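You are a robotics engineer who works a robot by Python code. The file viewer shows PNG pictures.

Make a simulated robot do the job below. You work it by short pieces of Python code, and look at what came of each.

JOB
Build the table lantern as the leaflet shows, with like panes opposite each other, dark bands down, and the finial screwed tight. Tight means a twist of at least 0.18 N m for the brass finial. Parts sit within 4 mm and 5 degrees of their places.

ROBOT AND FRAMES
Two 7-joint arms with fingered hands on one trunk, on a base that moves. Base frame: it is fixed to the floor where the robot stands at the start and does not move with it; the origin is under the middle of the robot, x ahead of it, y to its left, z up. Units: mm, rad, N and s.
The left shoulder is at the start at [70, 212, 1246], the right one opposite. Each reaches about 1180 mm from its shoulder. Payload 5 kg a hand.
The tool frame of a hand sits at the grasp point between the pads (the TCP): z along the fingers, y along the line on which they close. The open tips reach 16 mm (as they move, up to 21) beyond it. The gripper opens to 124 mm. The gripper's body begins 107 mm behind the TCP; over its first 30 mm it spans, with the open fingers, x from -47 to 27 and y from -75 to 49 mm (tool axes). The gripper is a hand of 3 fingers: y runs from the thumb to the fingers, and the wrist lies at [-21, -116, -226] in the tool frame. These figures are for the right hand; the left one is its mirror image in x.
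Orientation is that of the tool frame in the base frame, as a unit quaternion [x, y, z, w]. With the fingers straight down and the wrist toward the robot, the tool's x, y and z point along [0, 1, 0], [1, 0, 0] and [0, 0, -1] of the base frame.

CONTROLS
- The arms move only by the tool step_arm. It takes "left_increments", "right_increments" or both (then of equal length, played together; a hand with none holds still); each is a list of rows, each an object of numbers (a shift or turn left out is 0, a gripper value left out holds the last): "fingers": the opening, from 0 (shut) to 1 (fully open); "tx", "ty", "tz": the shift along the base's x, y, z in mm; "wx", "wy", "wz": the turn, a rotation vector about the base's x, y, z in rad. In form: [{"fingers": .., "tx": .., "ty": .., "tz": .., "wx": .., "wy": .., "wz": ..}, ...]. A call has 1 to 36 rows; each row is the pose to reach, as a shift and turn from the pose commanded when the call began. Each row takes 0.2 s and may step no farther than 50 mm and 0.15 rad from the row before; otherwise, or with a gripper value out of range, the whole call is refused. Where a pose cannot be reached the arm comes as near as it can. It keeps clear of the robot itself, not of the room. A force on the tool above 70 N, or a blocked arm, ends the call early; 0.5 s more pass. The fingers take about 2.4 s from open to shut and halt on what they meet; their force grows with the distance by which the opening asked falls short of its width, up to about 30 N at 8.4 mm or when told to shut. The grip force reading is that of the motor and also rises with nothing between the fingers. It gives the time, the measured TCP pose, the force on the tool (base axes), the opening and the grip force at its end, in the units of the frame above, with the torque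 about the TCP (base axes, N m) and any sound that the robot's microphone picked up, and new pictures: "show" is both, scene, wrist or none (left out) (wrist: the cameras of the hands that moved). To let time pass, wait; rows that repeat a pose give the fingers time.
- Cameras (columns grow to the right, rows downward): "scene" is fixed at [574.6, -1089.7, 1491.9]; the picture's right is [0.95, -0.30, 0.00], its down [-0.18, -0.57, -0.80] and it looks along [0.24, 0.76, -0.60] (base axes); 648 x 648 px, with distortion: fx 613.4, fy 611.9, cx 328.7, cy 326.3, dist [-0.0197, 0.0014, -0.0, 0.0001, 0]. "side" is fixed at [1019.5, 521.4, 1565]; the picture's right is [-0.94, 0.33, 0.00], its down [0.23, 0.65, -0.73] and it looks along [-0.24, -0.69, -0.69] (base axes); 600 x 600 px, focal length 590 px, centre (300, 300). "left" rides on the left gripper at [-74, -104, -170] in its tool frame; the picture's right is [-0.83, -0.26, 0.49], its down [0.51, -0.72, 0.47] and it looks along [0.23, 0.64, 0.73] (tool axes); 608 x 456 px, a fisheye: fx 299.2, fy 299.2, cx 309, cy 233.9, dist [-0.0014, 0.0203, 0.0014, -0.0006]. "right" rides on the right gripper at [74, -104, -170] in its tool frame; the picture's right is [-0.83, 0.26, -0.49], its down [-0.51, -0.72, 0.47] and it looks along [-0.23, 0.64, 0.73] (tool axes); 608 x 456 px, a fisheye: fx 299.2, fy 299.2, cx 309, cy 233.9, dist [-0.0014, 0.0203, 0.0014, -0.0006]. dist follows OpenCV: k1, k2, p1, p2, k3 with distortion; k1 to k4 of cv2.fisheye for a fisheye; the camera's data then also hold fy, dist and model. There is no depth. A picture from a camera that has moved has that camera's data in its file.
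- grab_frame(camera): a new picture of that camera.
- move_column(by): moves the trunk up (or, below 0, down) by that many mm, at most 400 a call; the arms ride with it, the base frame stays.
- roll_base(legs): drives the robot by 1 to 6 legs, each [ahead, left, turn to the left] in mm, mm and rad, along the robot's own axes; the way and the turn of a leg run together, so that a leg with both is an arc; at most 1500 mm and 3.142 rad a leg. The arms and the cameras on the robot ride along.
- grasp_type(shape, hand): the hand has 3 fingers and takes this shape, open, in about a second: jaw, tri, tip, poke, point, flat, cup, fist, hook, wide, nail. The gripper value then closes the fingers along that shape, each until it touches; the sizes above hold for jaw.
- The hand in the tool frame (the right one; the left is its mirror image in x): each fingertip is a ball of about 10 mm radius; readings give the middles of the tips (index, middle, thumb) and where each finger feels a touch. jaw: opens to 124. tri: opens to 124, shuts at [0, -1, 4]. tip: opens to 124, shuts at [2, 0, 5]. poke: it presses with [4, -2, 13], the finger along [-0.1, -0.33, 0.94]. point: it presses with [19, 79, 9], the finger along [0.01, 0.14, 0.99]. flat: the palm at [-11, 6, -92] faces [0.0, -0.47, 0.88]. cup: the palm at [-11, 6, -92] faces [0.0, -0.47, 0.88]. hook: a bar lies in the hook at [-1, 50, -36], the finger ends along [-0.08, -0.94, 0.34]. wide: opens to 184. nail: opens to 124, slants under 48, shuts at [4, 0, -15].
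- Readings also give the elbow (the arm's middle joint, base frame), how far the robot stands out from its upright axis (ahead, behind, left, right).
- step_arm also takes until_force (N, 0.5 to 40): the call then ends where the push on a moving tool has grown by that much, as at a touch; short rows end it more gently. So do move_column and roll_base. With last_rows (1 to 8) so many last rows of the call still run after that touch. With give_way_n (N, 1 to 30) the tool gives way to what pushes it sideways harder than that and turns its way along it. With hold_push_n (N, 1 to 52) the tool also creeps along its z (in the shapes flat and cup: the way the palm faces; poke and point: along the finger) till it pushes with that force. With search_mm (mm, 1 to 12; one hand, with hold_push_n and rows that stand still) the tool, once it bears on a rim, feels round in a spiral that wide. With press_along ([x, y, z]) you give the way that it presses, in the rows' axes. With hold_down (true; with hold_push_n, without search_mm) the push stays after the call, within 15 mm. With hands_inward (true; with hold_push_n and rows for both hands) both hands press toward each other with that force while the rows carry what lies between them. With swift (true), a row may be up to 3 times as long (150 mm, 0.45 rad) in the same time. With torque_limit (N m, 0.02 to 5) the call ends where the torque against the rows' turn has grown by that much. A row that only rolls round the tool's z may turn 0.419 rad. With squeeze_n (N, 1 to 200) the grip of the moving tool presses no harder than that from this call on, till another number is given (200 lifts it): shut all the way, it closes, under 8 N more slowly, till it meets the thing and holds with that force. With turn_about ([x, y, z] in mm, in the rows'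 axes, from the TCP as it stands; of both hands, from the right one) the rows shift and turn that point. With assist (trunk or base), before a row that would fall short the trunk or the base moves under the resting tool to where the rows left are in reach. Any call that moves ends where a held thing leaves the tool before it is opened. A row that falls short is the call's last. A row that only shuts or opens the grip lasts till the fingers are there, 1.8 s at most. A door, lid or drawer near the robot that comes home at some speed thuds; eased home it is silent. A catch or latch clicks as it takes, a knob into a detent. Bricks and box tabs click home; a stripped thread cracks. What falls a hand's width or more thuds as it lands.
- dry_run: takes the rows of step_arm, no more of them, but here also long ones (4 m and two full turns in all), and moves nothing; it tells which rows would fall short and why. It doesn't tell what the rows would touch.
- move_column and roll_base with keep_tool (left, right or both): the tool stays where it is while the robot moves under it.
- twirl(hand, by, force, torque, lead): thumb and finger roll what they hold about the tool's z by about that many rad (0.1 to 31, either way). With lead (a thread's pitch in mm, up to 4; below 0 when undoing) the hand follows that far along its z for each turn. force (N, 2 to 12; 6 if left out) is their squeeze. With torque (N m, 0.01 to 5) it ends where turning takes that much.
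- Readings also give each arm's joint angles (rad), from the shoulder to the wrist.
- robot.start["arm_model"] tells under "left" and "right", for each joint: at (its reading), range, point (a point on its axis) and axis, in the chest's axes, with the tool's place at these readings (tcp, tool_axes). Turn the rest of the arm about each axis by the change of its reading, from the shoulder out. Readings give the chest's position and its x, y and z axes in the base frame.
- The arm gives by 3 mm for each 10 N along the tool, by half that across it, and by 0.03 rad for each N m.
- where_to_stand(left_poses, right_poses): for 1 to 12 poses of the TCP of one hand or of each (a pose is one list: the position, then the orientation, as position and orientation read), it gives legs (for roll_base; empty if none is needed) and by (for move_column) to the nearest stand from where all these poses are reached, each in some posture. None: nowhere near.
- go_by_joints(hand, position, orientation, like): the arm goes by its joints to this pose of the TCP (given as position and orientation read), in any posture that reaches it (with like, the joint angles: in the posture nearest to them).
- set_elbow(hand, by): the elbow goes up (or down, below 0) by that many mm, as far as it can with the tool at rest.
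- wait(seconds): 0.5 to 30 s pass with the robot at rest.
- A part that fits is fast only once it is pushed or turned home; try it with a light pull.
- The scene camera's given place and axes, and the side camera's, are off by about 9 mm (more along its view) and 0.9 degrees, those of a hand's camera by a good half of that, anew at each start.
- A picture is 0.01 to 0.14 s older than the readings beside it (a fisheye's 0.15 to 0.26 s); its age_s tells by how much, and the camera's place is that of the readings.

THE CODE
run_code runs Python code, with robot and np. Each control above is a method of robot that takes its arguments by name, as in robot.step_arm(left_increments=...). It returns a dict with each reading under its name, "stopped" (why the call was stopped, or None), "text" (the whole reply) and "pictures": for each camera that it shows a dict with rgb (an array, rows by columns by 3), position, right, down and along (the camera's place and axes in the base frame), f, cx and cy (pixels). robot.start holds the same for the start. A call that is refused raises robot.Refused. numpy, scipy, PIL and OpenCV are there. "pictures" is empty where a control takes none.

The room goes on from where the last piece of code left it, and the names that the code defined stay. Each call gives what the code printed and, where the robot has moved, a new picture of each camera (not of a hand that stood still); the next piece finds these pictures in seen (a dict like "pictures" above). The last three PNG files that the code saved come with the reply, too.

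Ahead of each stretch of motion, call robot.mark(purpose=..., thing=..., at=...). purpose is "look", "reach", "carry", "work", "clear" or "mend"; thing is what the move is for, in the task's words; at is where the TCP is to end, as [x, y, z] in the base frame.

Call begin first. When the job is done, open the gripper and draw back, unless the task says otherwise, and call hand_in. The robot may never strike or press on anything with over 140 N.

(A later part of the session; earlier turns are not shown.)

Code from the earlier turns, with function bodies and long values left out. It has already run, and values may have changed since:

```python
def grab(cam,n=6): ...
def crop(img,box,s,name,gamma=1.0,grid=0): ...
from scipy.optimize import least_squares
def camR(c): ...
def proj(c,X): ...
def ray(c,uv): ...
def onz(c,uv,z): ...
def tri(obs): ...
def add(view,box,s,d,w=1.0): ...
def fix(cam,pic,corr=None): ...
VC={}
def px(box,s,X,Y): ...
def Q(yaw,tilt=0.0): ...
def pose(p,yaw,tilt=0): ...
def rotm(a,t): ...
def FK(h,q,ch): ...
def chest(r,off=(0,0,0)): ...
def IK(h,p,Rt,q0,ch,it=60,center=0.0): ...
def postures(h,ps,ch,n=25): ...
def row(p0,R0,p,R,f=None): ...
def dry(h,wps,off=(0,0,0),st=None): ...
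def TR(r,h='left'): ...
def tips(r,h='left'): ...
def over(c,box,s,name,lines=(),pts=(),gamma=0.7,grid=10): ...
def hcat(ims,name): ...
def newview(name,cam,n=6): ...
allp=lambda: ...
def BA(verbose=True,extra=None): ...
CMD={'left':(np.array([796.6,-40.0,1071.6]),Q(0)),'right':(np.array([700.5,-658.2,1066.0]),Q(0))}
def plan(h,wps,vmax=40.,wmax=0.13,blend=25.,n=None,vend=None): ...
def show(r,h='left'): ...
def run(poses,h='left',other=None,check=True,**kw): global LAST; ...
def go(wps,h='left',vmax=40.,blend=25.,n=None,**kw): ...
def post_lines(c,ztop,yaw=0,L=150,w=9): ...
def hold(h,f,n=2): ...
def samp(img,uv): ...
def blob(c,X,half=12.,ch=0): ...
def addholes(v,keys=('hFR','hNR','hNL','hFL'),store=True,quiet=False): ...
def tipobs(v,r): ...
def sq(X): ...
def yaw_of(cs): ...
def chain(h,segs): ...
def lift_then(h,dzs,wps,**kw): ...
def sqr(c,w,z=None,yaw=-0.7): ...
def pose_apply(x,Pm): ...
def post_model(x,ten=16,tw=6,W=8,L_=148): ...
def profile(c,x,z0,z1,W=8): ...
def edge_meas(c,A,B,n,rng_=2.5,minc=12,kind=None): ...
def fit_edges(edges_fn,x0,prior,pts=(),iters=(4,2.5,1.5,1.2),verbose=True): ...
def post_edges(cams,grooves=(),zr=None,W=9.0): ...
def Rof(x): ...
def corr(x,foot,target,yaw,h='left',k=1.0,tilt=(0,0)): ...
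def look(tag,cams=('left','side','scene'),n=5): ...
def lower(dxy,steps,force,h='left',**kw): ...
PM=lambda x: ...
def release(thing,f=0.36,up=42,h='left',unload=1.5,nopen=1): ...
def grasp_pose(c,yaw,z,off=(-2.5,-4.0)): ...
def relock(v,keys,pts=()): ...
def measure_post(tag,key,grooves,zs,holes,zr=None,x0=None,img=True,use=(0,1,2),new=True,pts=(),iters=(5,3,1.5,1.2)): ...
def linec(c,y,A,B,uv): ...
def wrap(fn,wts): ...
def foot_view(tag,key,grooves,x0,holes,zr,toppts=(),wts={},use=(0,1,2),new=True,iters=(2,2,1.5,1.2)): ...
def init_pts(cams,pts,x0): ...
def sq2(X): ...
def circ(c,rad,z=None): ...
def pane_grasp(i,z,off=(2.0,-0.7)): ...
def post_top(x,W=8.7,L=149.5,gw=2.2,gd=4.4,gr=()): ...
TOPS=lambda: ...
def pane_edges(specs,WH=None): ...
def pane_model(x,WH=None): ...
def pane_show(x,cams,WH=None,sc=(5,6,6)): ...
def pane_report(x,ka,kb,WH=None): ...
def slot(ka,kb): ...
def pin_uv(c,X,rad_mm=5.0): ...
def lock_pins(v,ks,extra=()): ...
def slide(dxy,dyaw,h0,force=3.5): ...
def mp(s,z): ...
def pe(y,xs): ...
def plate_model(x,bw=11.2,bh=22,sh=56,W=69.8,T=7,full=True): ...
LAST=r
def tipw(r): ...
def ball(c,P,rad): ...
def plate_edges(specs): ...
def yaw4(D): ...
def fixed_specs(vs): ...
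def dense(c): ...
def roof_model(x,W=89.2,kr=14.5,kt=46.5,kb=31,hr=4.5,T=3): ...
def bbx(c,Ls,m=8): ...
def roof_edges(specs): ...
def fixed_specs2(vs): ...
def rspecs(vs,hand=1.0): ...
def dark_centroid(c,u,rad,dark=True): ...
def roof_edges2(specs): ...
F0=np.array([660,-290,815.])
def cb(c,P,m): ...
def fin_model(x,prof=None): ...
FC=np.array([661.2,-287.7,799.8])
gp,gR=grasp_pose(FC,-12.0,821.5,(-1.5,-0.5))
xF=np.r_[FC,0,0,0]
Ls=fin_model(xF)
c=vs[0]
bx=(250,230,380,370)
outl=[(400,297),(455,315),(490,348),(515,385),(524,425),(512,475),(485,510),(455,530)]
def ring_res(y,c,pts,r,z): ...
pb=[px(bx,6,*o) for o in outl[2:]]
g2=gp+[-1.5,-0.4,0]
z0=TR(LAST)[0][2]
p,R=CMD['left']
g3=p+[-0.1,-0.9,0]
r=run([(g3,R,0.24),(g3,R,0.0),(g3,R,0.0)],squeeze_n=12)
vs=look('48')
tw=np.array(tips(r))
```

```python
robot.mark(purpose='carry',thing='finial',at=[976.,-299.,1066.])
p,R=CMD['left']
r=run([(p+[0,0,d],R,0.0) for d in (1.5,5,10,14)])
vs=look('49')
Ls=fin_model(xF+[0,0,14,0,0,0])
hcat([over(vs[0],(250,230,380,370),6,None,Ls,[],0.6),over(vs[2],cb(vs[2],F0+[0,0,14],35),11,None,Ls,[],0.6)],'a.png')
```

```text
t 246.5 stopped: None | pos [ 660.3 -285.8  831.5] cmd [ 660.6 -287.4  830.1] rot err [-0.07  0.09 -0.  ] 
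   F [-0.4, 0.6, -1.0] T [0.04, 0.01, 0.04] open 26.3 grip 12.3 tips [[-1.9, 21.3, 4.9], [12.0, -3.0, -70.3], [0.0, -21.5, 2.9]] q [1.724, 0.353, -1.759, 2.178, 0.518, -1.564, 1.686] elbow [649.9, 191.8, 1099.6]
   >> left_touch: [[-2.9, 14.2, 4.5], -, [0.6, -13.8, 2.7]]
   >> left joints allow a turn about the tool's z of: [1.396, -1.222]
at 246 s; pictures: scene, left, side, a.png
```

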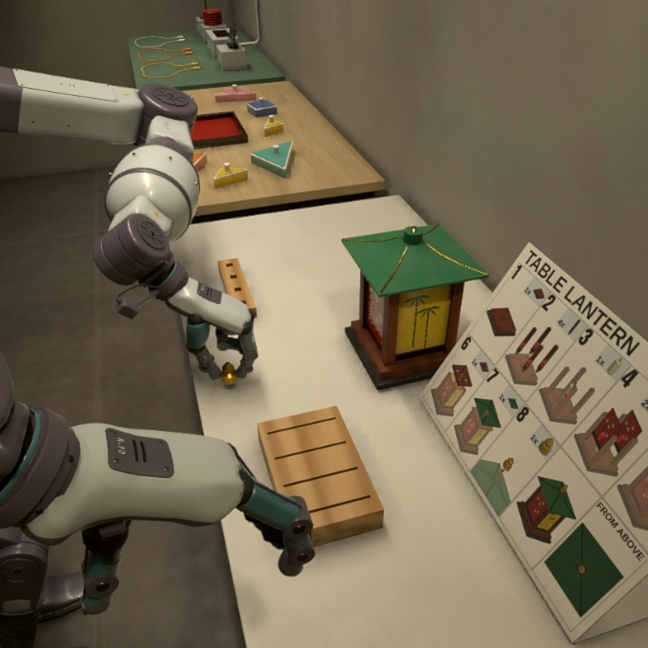

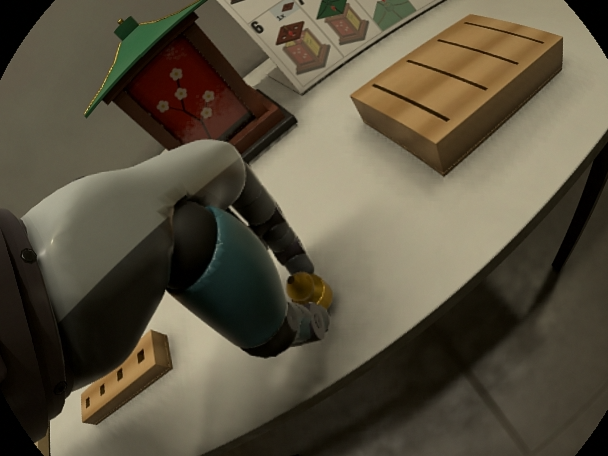

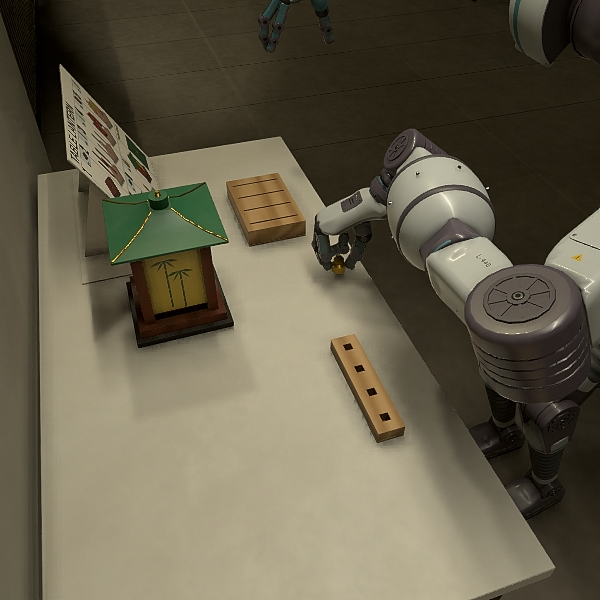

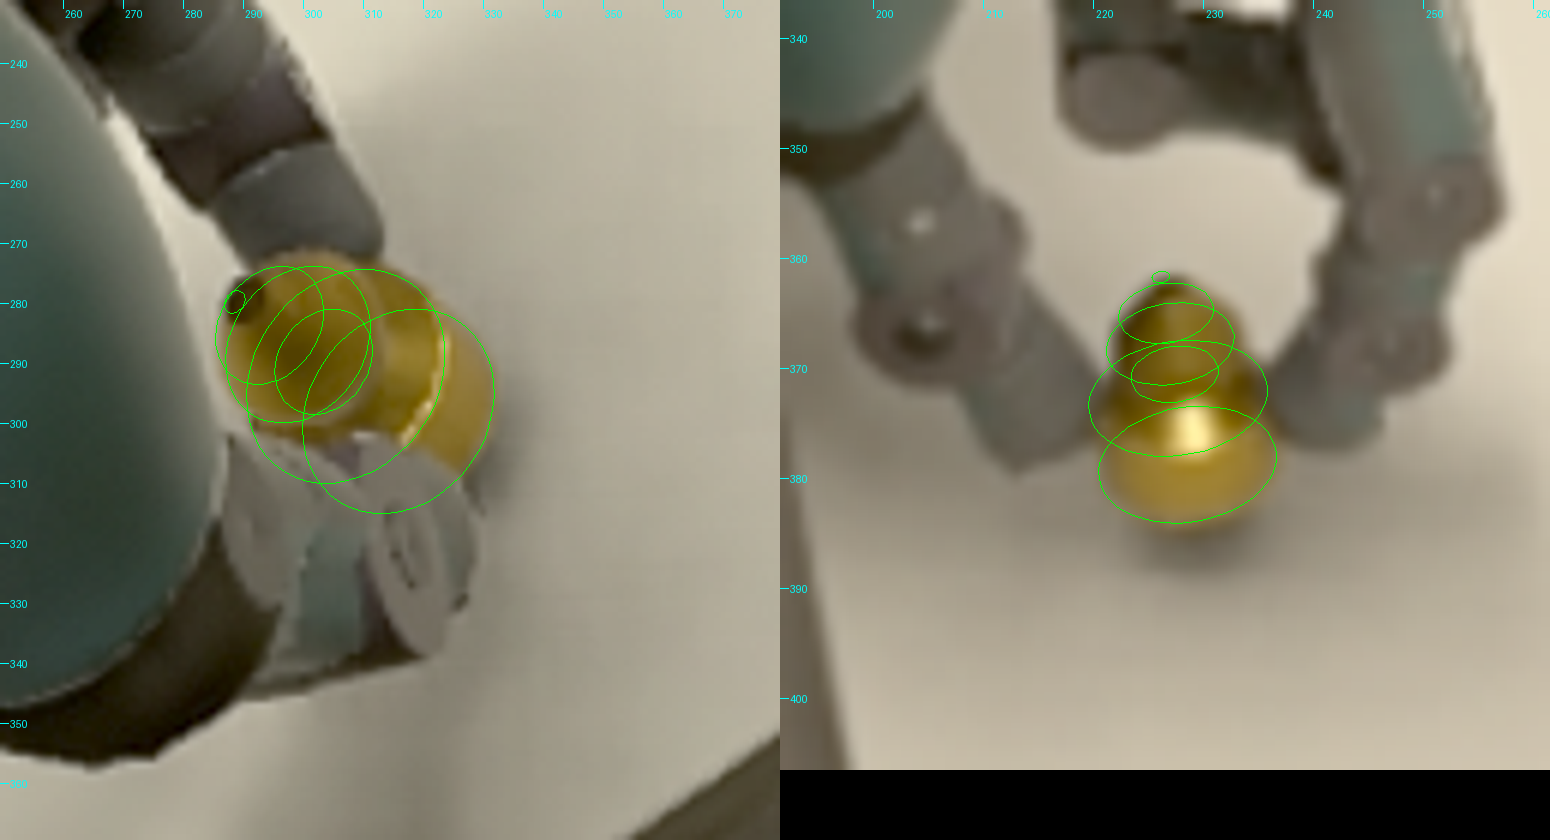

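```python
p,R=CMD['left']
STUD=np.array([974.5,-300.8,1049.4])
tR=Q(-10)
tp=grasp_pose(STUD,-10,1049.4+7+17,(-1.6,0.6))[0]; print(tp)
ps=plan('left',[(p+[15,0,90],R),(np.array([810,-294,1070]),R),(tp+[-50,1,22],tR),(tp+[-6,0,14],tR),(tp,tR)],vmax=34)
for a in ps: print(np.round(a[0]),end='')
r=run(ps)
vs=look('50',n=8)
x0=np.r_[STUD+[0,0,7],0,0,0]
def stud_model(): return [circ(STUD,3.6),circ(STUD,3.6,1043.3),circ(STUD,15,1043.3)]
Ls=fin_model(x0)+stud_model()
over(vs[0],(265,250,365,345),10,'a.png',Ls,[],0.6)
hcat([over(vs[i],cb(vs[i],STUD+[0,0,15],27),14,None,Ls,[],0.6,5) for i in(1,2)],'b.png')
```

```text
[ 974.19 -299.12 1073.4 ]
[ 663. -287.  842.][ 667. -287.  869.][ 673. -287.  902.][ 686. -288.  931.][ 707. -289.  956.][ 729. -290.  980.][ 752. -291. 1005.][ 774. -292. 1029.][ 796. -293. 1054.][ 822. -294. 1071.][ 854. -296. 1080.][ 886. -297. 1087.][ 918. -298. 1092.][ 950. -299. 1090.][ 971. -299. 1081.][ 974. -299. 1073.]t 250.1 stopped: None | pos [ 973.7 -298.7 1075.1] cmd [ 974.19 -299.12 1073.4 ] rot err [ 0.41  0.05 -0.07] 
   F [0.1, -0.2, -0.6] T [-0.02, -0.04, -0.02] open 26.3 grip 12.0 tips [[-2.2, 19.2, 4.6], [11.8, -1.9, -71.1], [0.0, -21.5, 2.9]] q [2.019, 0.251, -1.443, 1.482, 0.984, -1.377, 1.073] elbow [687.3, 140.7, 1247.5]
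   >> left_touch: [[-3.3, 14.6, 4.1], -, [1.5, -14.3, 2.8]]
   >> left joints allow a turn about the tool's z of: [2.269, -2.094]
at 250 s; pictures: scene, left, side, a.png, b.png
```

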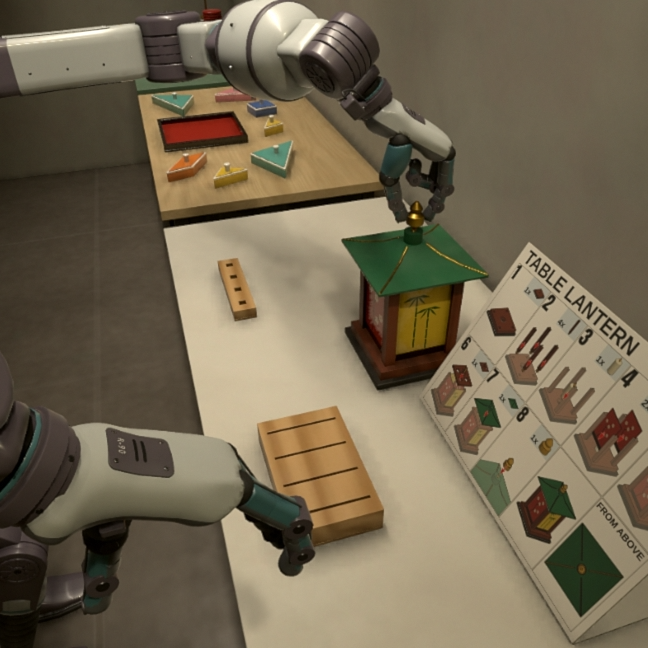

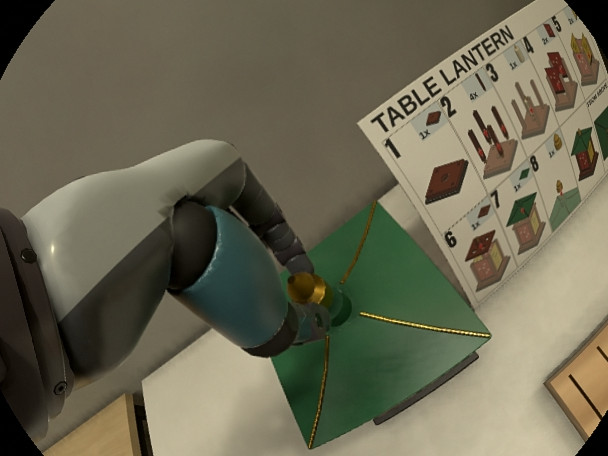

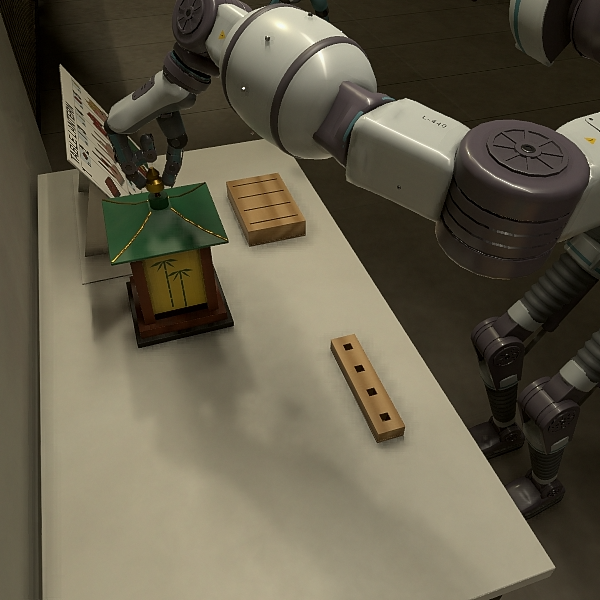

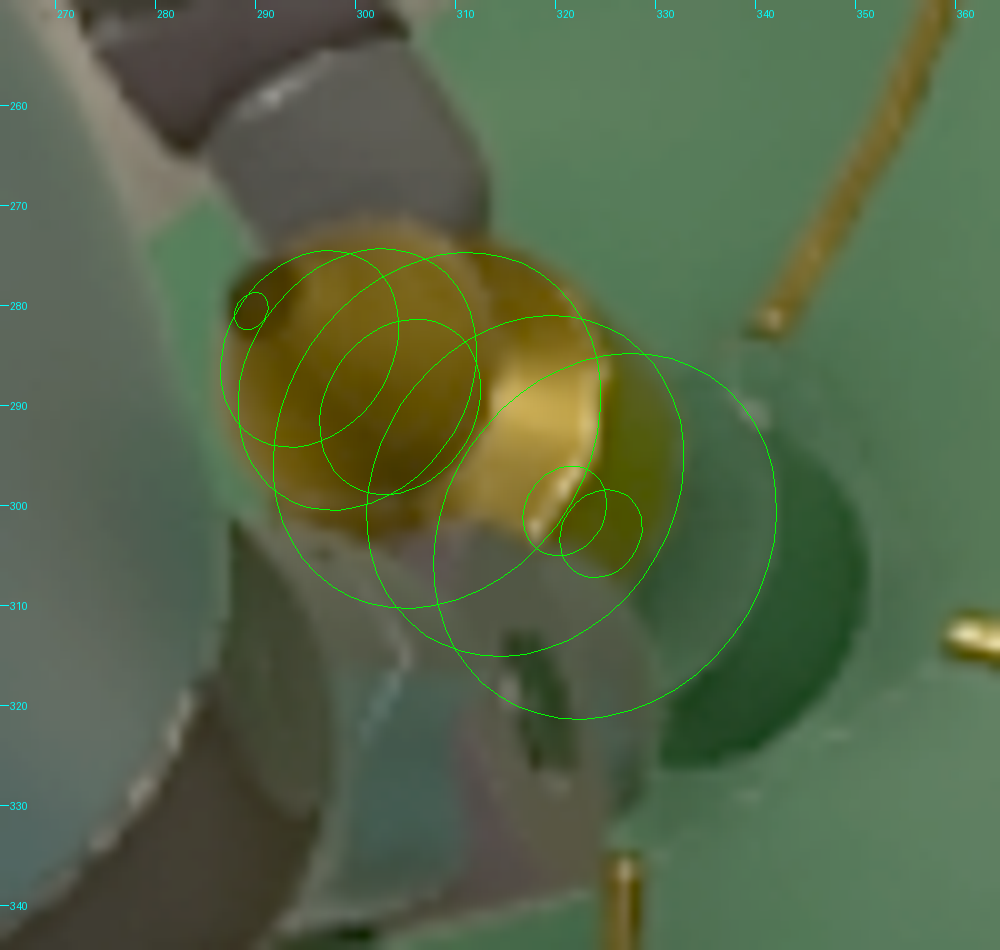

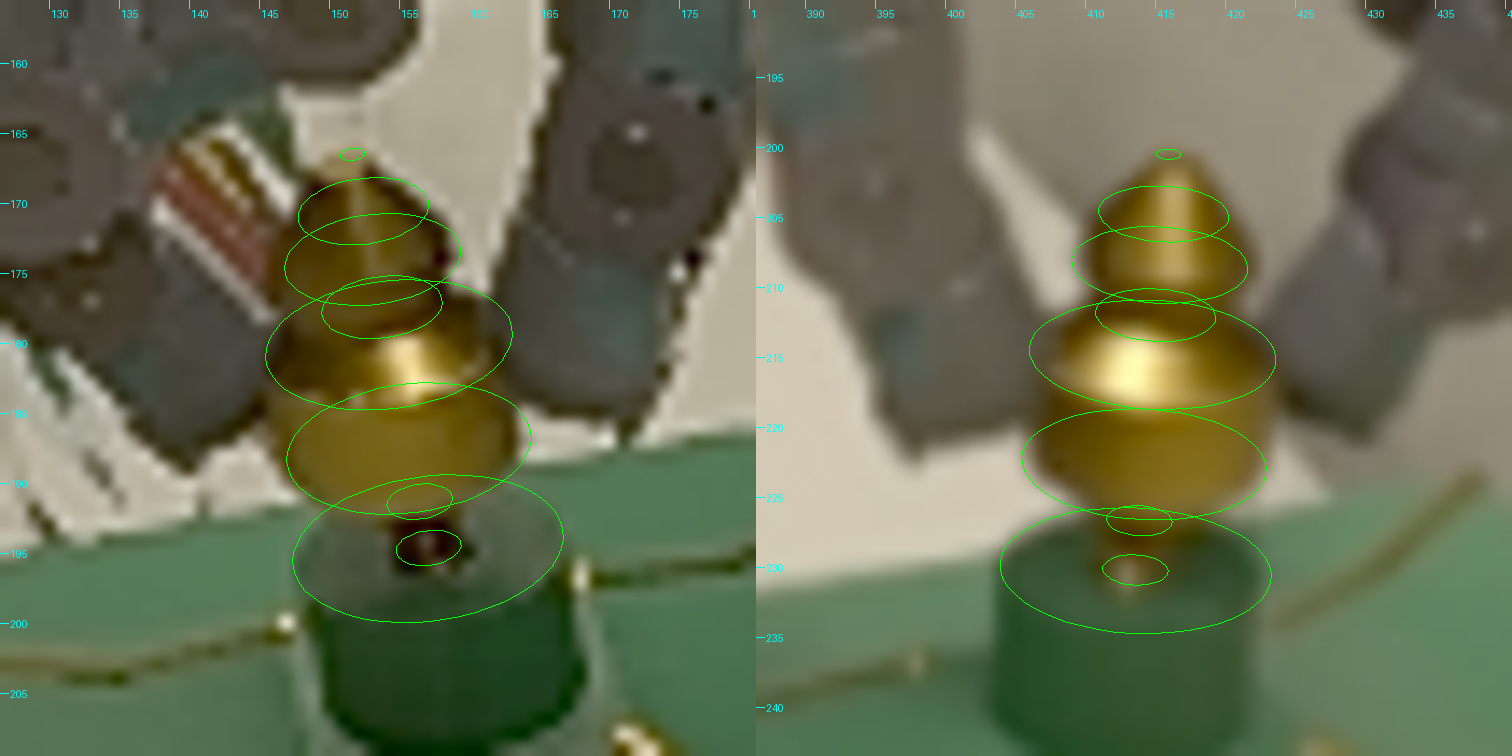

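```python
def arcs(c,xs,r,z,a0,a1,wt,nseg=8):
    """arc of a circle, angles measured from the direction toward the camera"""
    cp=Rof(xs).inv().apply(c['position']-xs[:3]); b=np.arctan2(cp[1],cp[0]); E=[]
    an=b+np.radians(np.linspace(a0,a1,nseg+1)); rr=r/np.cos((an[1]-an[0])/4)**2
    for u,v in zip(an[:-1],an[1:]): E.append((c,np.array([rr*np.cos(u),rr*np.sin(u),z]),np.array([rr*np.cos(v),rr*np.sin(v),z]),4,wt,None))
    return E
def sil(c,xs,r,z0,z1,s,wt):
    cp=Rof(xs).inv().apply(c['position']-xs[:3]); b=np.arctan2(cp[1],cp[0])+s*np.pi/2
    return [(c,np.array([r*np.cos(b),r*np.sin(b),z0]),np.array([r*np.cos(b),r*np.sin(b),z1]),8,wt,None)]
def fin_edges(vs):
    def fn(y,xs):
        r=y[6]; E=[]
        for c in vs[1:]:
            E+=arcs(c,xs,r,0,-80,-25,1,3)+arcs(c,xs,r,0,25,80,1,3)+arcs(c,xs,r,0,-25,25,0.5,2)
            for s in(-1,1): E+=sil(c,xs,r,1,9,s,1)+sil(c,xs,y[7],21.5,26.5,s,0.7)
        return E
    return fn
xf=fit_edges(fin_edges(vs),np.r_[x0+[0.9,0.2,0,0,0,0],13.2,9.4],[3,3,3,.03,.03,.001,0.5,0.7],iters=(1.2,1.0))
def knob_edges(vs):
    def fn(y,xs):
        E=[]
        for c in vs[1:]:
            E+=arcs(c,xs,y[6],0,-75,75,1,8)+arcs(c,xs,y[6],-18,-70,70,0.7,8)
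            for s in(-1,1): E+=sil(c,xs,y[6],-15,-3,s,1)
        return E
    return fn
v46=[VC['left46'],VC['side46'],VC['scene46']]
xk=fit_edges(knob_edges(vs),np.r_[STUD[:2],1043.3,0,0,0,15],[3,3,3,.002,.002,.001,0.5],iters=(1.2,1.0))
xk=fit_edges(knob_edges(v46),np.r_[STUD[:2],1043.3,0,0,0,15],[3,3,3,.002,.002,.001,0.5],iters=(1.2,1.0))
Ls=fin_model(xf)+stud_model()
hcat([over(vs[i],cb(vs[i],STUD+[0,0,15],27),14,None,Ls,[],0.6,5) for i in(1,2)],'b.png')
hcat([over(v46[i],cb(v46[i],STUD,16),22,None,stud_model(),[],0.6,5) for i in(1,2)],'a.png')
```

```text
fit [ 975.54 -299.97 1056.81] tilt/yaw deg [0.34 0.48 0.  ] shape [13.32  9.72] | sd [0.2  0.42 0.21] [1.33 0.72 0.06]
  edge res [(0, 4, 0.13, 0.05), (1, 4, 0.33, 0.09), (2, 4, -0.01, 0.23), (3, 4, 0.0, 0.03), (4, 4, 0.07, 0.19), (5, 4, 0.04, 0.06), (6, 4, -0.22, 0.03), (7, 4, -0.28, 0.13), (8, 7, 0.47, 0.38), (9, 8, 0.81, 0.35), (10, 4, 0.08, 0.08), (11, 8, 0.02, 0.19), (12, 4, -0.16, 0.04), (13, 4, -0.2, 0.03), (14, 3, -0.09, 0.01), (16, 3, 0.23, 0.06), (17, 4, 0.26, 0.02), (18, 3, -0.58, 0.14), (19, 4, -0.61, 0.05), (20, 5, 0.03, 0.09), (21, 8, -0.03, 0.11), (22, 8, 0.03, 0.34), (23, 8, 0.17, 0.19)]
fit [ 974.3  -300.03 1043.12] tilt/yaw deg [-0.   -0.01  0.  ] shape [14.74] | sd [0.13 0.2  0.17] [0.11 0.11 0.06]
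  edge res [(1, 3, -0.08, 0.09), (5, 3, -0.11, 0.07), (6, 4, -0.17, 0.1), (8, 4, 0.05, 0.03), (9, 4, -0.01, 0.05), (10, 4, 0.17, 0.06), (11, 4, 0.18, 0.05), (12, 4, 0.05, 0.07), (13, 4, 0.1, 0.02), (14, 4, 0.1, 0.02), (15, 4, 0.14, 0.08), (16, 7, 0.19, 0.35), (17, 8, 0.0, 0.24), (25, 4, -0.21, 0.33), (26, 4, 0.11, 0.03), (27, 4, 0.05, 0.19), (28, 4, -0.28, 0.16), (29, 4, -0.02, 0.02), (30, 4, -0.05, 0.03), (31, 4, 0.01, 0.02), (32, 4, 0.03, 0.06), (33, 4, 0.14, 0.04), (34, 8, -0.02, 0.08), (35, 8, 0.27, 0.1)]
fit [ 974.4  -299.97 1043.04] tilt/yaw deg [ 0.  0. -0.] shape [14.77] | sd [0.11 0.15 0.13] [0.11 0.11 0.06]
  edge res [(0, 4, -0.07, 0.06), (1, 4, -0.07, 0.03), (2, 4, -0.22, 0.13), (3, 4, -0.23, 0.04), (4, 4, -0.05, 0.05), (5, 4, -0.03, 0.05), (6, 4, -0.02, 0.06), (8, 4, 0.17, 0.01), (9, 4, 0.11, 0.05), (10, 4, 0.27, 0.06), (11, 4, 0.27, 0.05), (12, 4, 0.15, 0.07), (13, 4, 0.2, 0.02), (14, 4, 0.18, 0.02), (15, 4, 0.2, 0.06), (16, 7, 0.09, 0.36), (17, 8, -0.06, 0.3), (18, 4, 0.23, 0.07), (19, 4, -0.04, 0.06), (20, 4, -0.25, 0.09), (21, 4, -0.17, 0.11), (22, 4, -0.0, 0.02), (23, 4, -0.17, 0.07), (24, 4, -0.14, 0.06), (25, 3, 0.16, 0.02), (26, 4, 0.11, 0.04), (27, 4, 0.06, 0.12), (28, 4, -0.06, 0.09), (29, 4, 0.06, 0.01), (30, 4, 0.06, 0.03), (31, 4, 0.08, 0.02), (32, 4, 0.1, 0.04), (33, 4, 0.19, 0.04), (34, 8, 0.03, 0.1), (35, 8, 0.14, 0.1)]
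at 250 s; pictures: b.png, a.png
```

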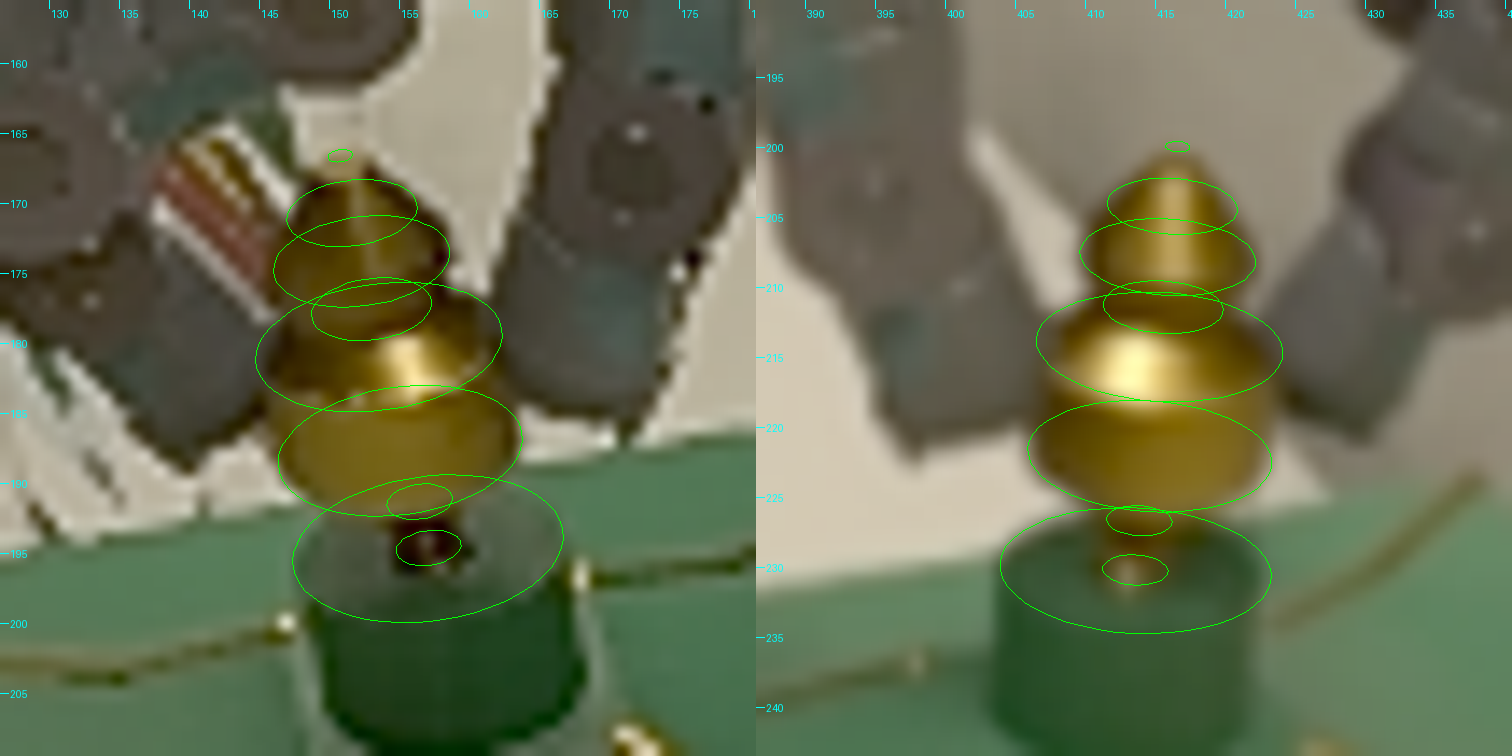

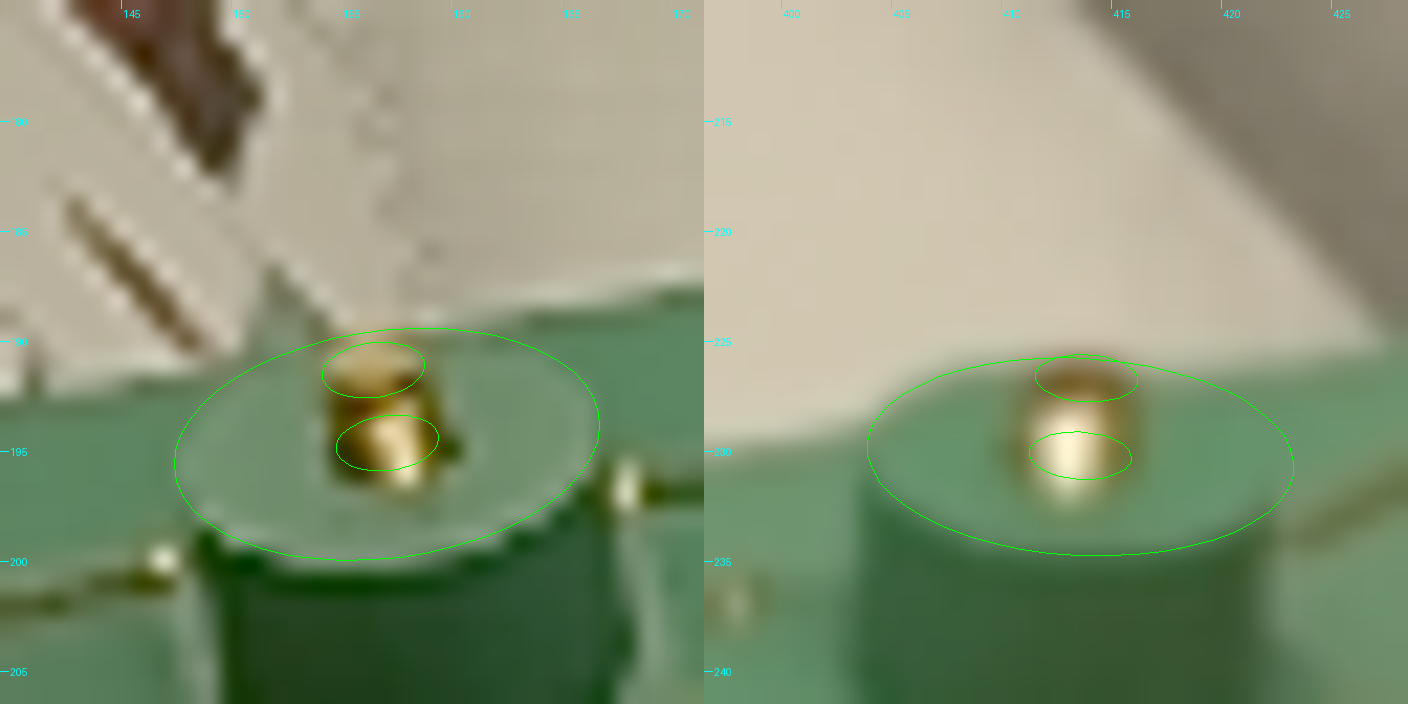

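```python
z0=TR(LAST)[0][2]; zc=CMD['left'][0][2]
r=lower((-1.15,-0.4),[0.5,2.5,4.5,5.7,6.6,7.4,8.2,9,9.8,10.6,11.4,12.2,13,13.8,14.6,15.4,16.2],2.5)
vs=look('51',n=8)
dn=z0-TR(r)[0][2]
xf2=fit_edges(fin_edges(vs),np.r_[974.35,-300.4,xf[2]-dn,0,0,0,13.3,9.7],[3,3,3,.03,.03,.001,0.2,0.3],iters=(1.5,1.2,1.0))
Ls=fin_model(xf2)+stud_model()
over(vs[0],(265,250,365,345),10,'a.png',Ls,[],0.6)
hcat([over(vs[i],cb(vs[i],STUD+[0,0,10],27),14,None,Ls,[],0.6,5) for i in(1,2)],'b.png')
```

```text
t 252.6 stopped: stopped in row 10 (left hand): the force on the tool changed by as much as was asked; the commanded pose now lies on the row's line, as far along as the tool got | pos [ 973.1 -298.  1066.9] cmd [ 973.1 -298.  1066.9] rot err [0. 0. 0.] 
   F [0.1, -0.3, 0.5] T [-0.03, -0.08, -0.02] open 26.2 grip 11.8 tips [[-2.2, 19.2, 4.6], [11.8, -1.9, -71.1], [-0.9, -21.6, 3.2]] q [2.007, 0.253, -1.447, 1.489, 0.97, -1.372, 1.08] elbow [681.7, 141.7, 1241.2]
   >> left_touch: [[-2.8, 13.4, 3.4], -, [0.7, -13.7, 2.9]]
   >> left joints allow a turn about the tool's z of: [2.269, -2.094]
   >> stopped in row 10 (left hand): the force on the tool changed by as much as was asked; the commanded pose now lies on the row's line, as far along as the tool got
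went down 8.199999999999818
fit [ 974.35 -299.95 1047.85] tilt/yaw deg [ 1.07 -0.85  0.  ] shape [13.43  9.59] | sd [0.22 0.49 0.17] [1.56 0.77 0.06]
  edge res [(1, 4, 0.02, 0.06), (2, 4, 0.1, 0.05), (3, 4, 0.02, 0.03), (4, 4, -0.02, 0.05), (6, 4, 0.07, 0.2), (7, 4, 0.09, 0.09), (8, 7, 0.26, 0.36), (9, 4, 0.38, 0.19), (10, 4, -0.01, 0.04), (11, 8, 0.15, 0.12), (12, 3, 0.2, 0.07), (13, 4, -0.31, 0.14), (14, 4, -0.12, 0.05), (15, 4, 0.01, 0.01), (16, 4, -0.07, 0.05), (17, 4, 0.31, 0.2), (18, 4, -0.04, 0.02), (19, 4, -0.08, 0.05), (20, 5, 0.06, 0.09), (21, 8, 0.1, 0.16), (22, 7, 0.01, 0.07), (23, 8, 0.11, 0.11)]
at 253 s; pictures: scene, left, side, a.png, b.png
```

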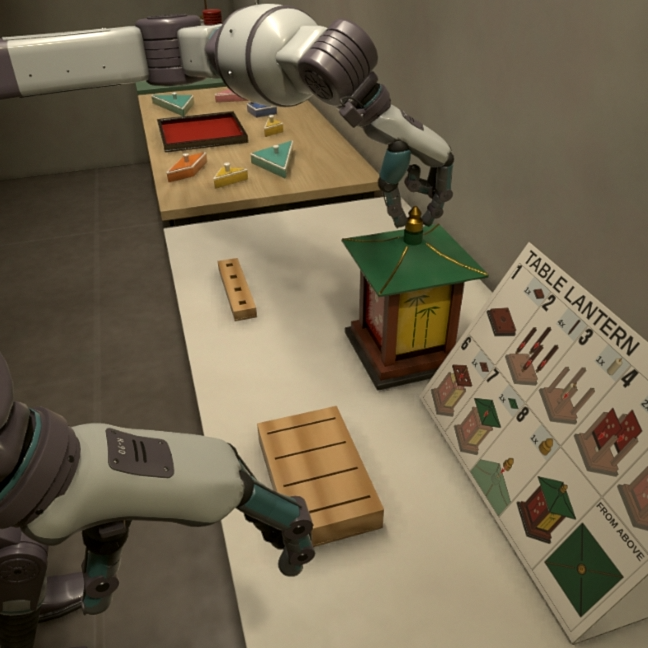

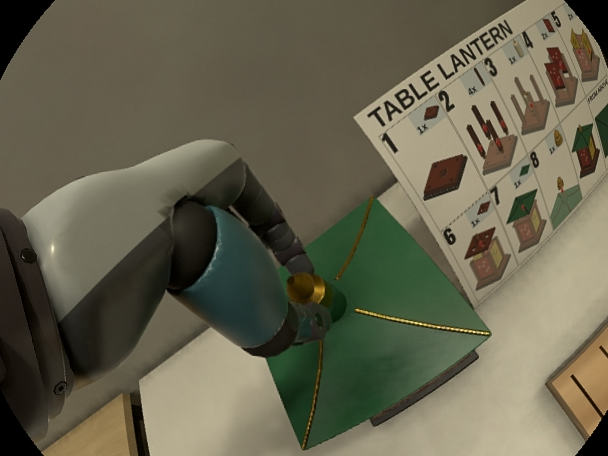

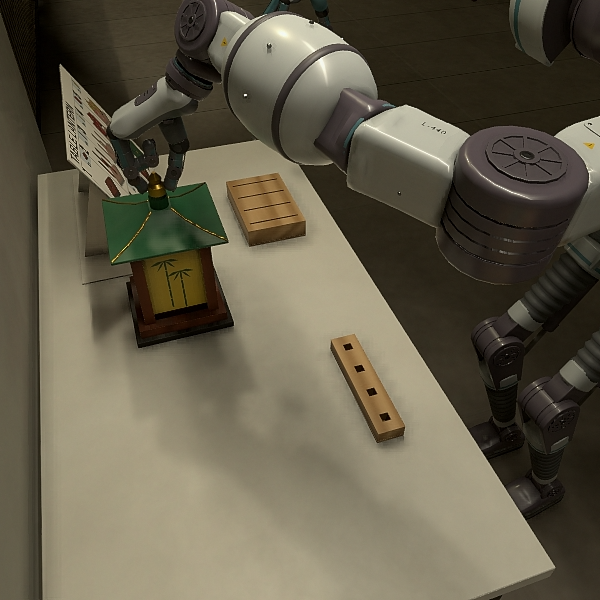

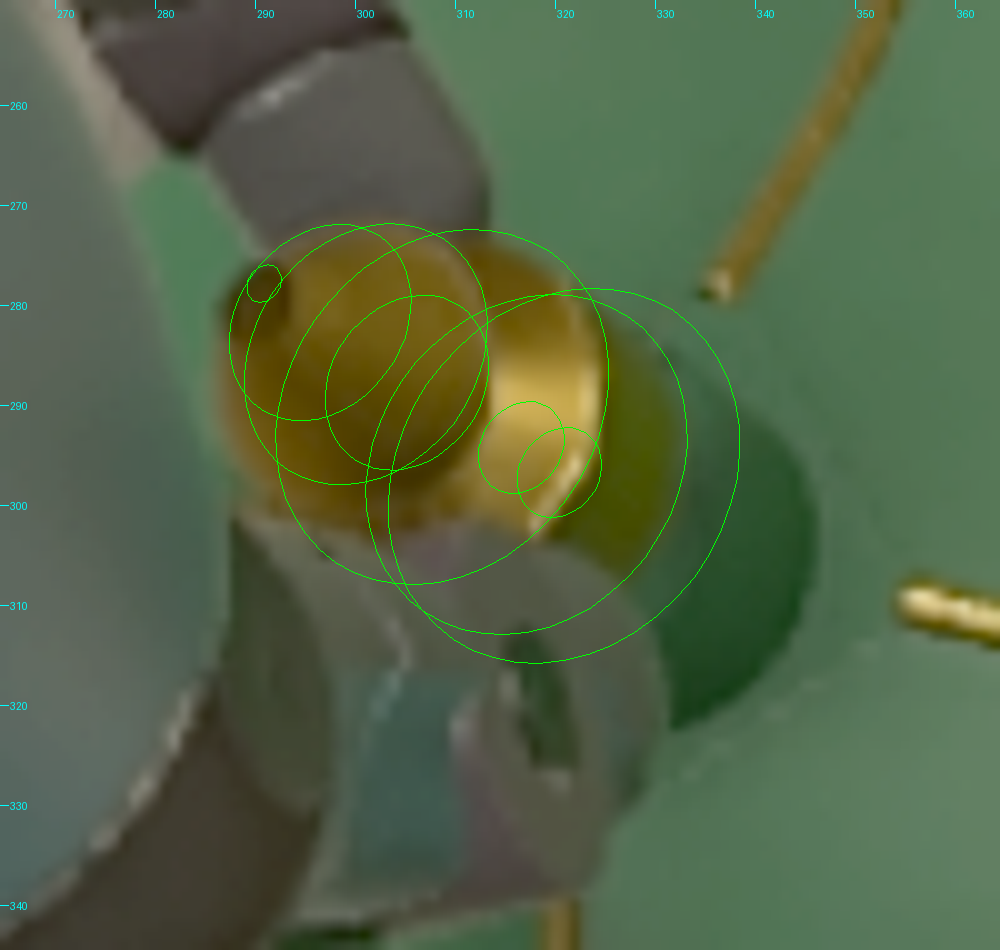

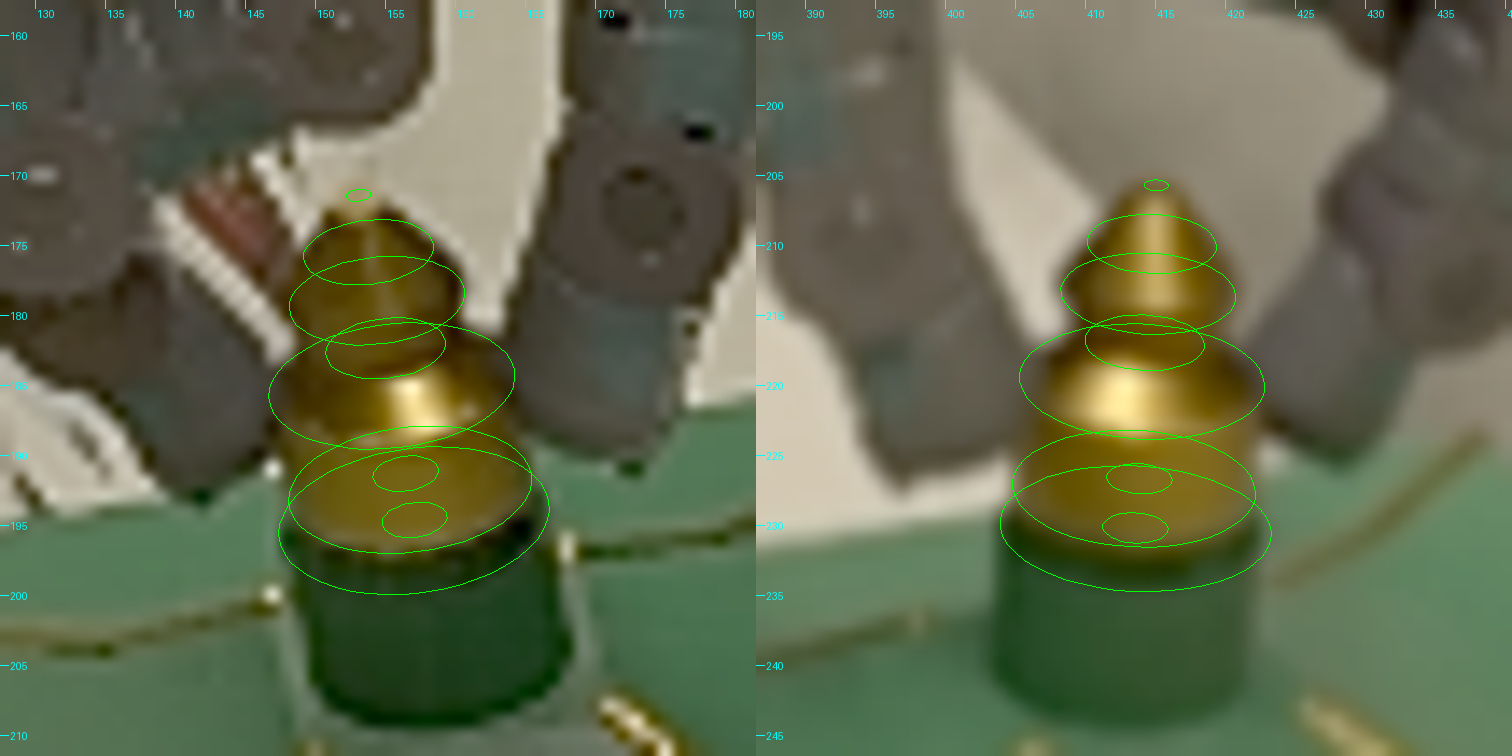

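```python
robot.mark(purpose='work',thing='finial',at=[973.,-298.5,1057.])
r=robot.twirl(hand='left',by=6.3,force=6,lead=2.0); LAST=r; CMD['left']=TR(r)
print(r['text'][:1800])
vs=look('52',n=8)
xf3=fit_edges(fin_edges(vs),np.r_[974.35,-300.2,xf2[2]-1.2,0,0,0,13.3,9.7],[3,3,3,.03,.03,.001,0.2,0.3],iters=(1.5,1.2,1.0))
Ls=fin_model(xf3)+stud_model()
over(vs[0],(265,250,365,345),10,'a.png',Ls,[],0.6)
hcat([over(vs[i],cb(vs[i],STUD+[0,0,10],27),14,None,Ls,[],0.6,5) for i in(1,2)],'b.png')
```

```text
t: 275.0
left_position: [974.7, -298.7, 1064.0]
left_orientation: [0.766, 0.642, 0.002, -0.002]
left_ft_force: [-0.1, -0.2, -0.1]
left_ft_torque: [-0.01, 0.01, -0.01]
left_opening: 35.6
left_grasp_force: 0.1
left_shape: tip
left_fingertips: [[-2.8, 25.4, 4.5], [12.8, -3.0, -62.0], [1.4, -26.9, 2.5]]
left_joint angles: [2.005, 0.253, -1.447, 1.491, 0.969, -1.37, 1.082]
left_elbow: [682.7, 144.6, 1239.9]
right_position: [564.3, -789.7, 1066.9]
right_orientation: [0.707, 0.707, 0.0, 0.001]
right_ft_force: [0.4, -0.1, -0.2]
right_ft_torque: [0.01, 0.01, -0.01]
right_opening: 123.8
right_grasp_force: 0.1
right_shape: jaw
right_fingertips: [[8.7, 71.3, 4.4], [-16.2, 72.2, 4.6], [-0.3, -72.0, 3.0]]
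right_joint angles: [0.539, 2.541, -0.974, 2.136, 0.691, 0.281, 1.391]
right_elbow: [202.5, -661.8, 1625.2]
trunk travel left (down, up): [-443.0, 121.0]
robot x, y, heading: [136.6, -155.2, 0.002]
stands out: [889.0, 260.0, 376.0, 720.0]
chest position: [192.5, -151.9, 1257.3]
chest axes: [[0.8958, -0.0008, -0.4444], [0.0009, 1.0, 0.0], [0.4444, -0.0004, 0.8958]]
fingers rolled: 6.283
strokes: 11
fit [ 974.28 -299.86 1046.43] tilt/yaw deg [ 0.84 -0.32 -0.  ] shape [13.5   9.67] | sd [0.2  0.44 0.17] [1.42 0.71 0.06]
  edge res [(1, 4, 0.15, 0.14), (2, 4, 0.12, 0.06), (3, 4, -0.08, 0.04), (4, 3, -0.07, 0.02), (6, 4, 0.26, 0.01), (7, 4, 0.03, 0.12), (8, 8, 0.17, 0.11), (9, 7, 0.36, 0.3), (10, 8, -0.07, 0.15), (11, 8, 0.1, 0.14), (12, 3, 0.88, 0.48), (13, 4, -0.26, 0.03), (14, 4, -0.14, 0.05), (15, 4, -0.03, 0.05), (16, 4, 0.05, 0.04), (17, 4, 0.15, 0.04), (18, 4, -0.01, 0.02), (19, 4, -0.13, 0.06), (20, 8, -0.03, 0.06), (21, 8, 0.06, 0.17), (22, 8, 0.05, 0.06), (23, 8, 0.12, 0.06)]
at 275 s; pictures: scene, left, side, a.png, b.png
```

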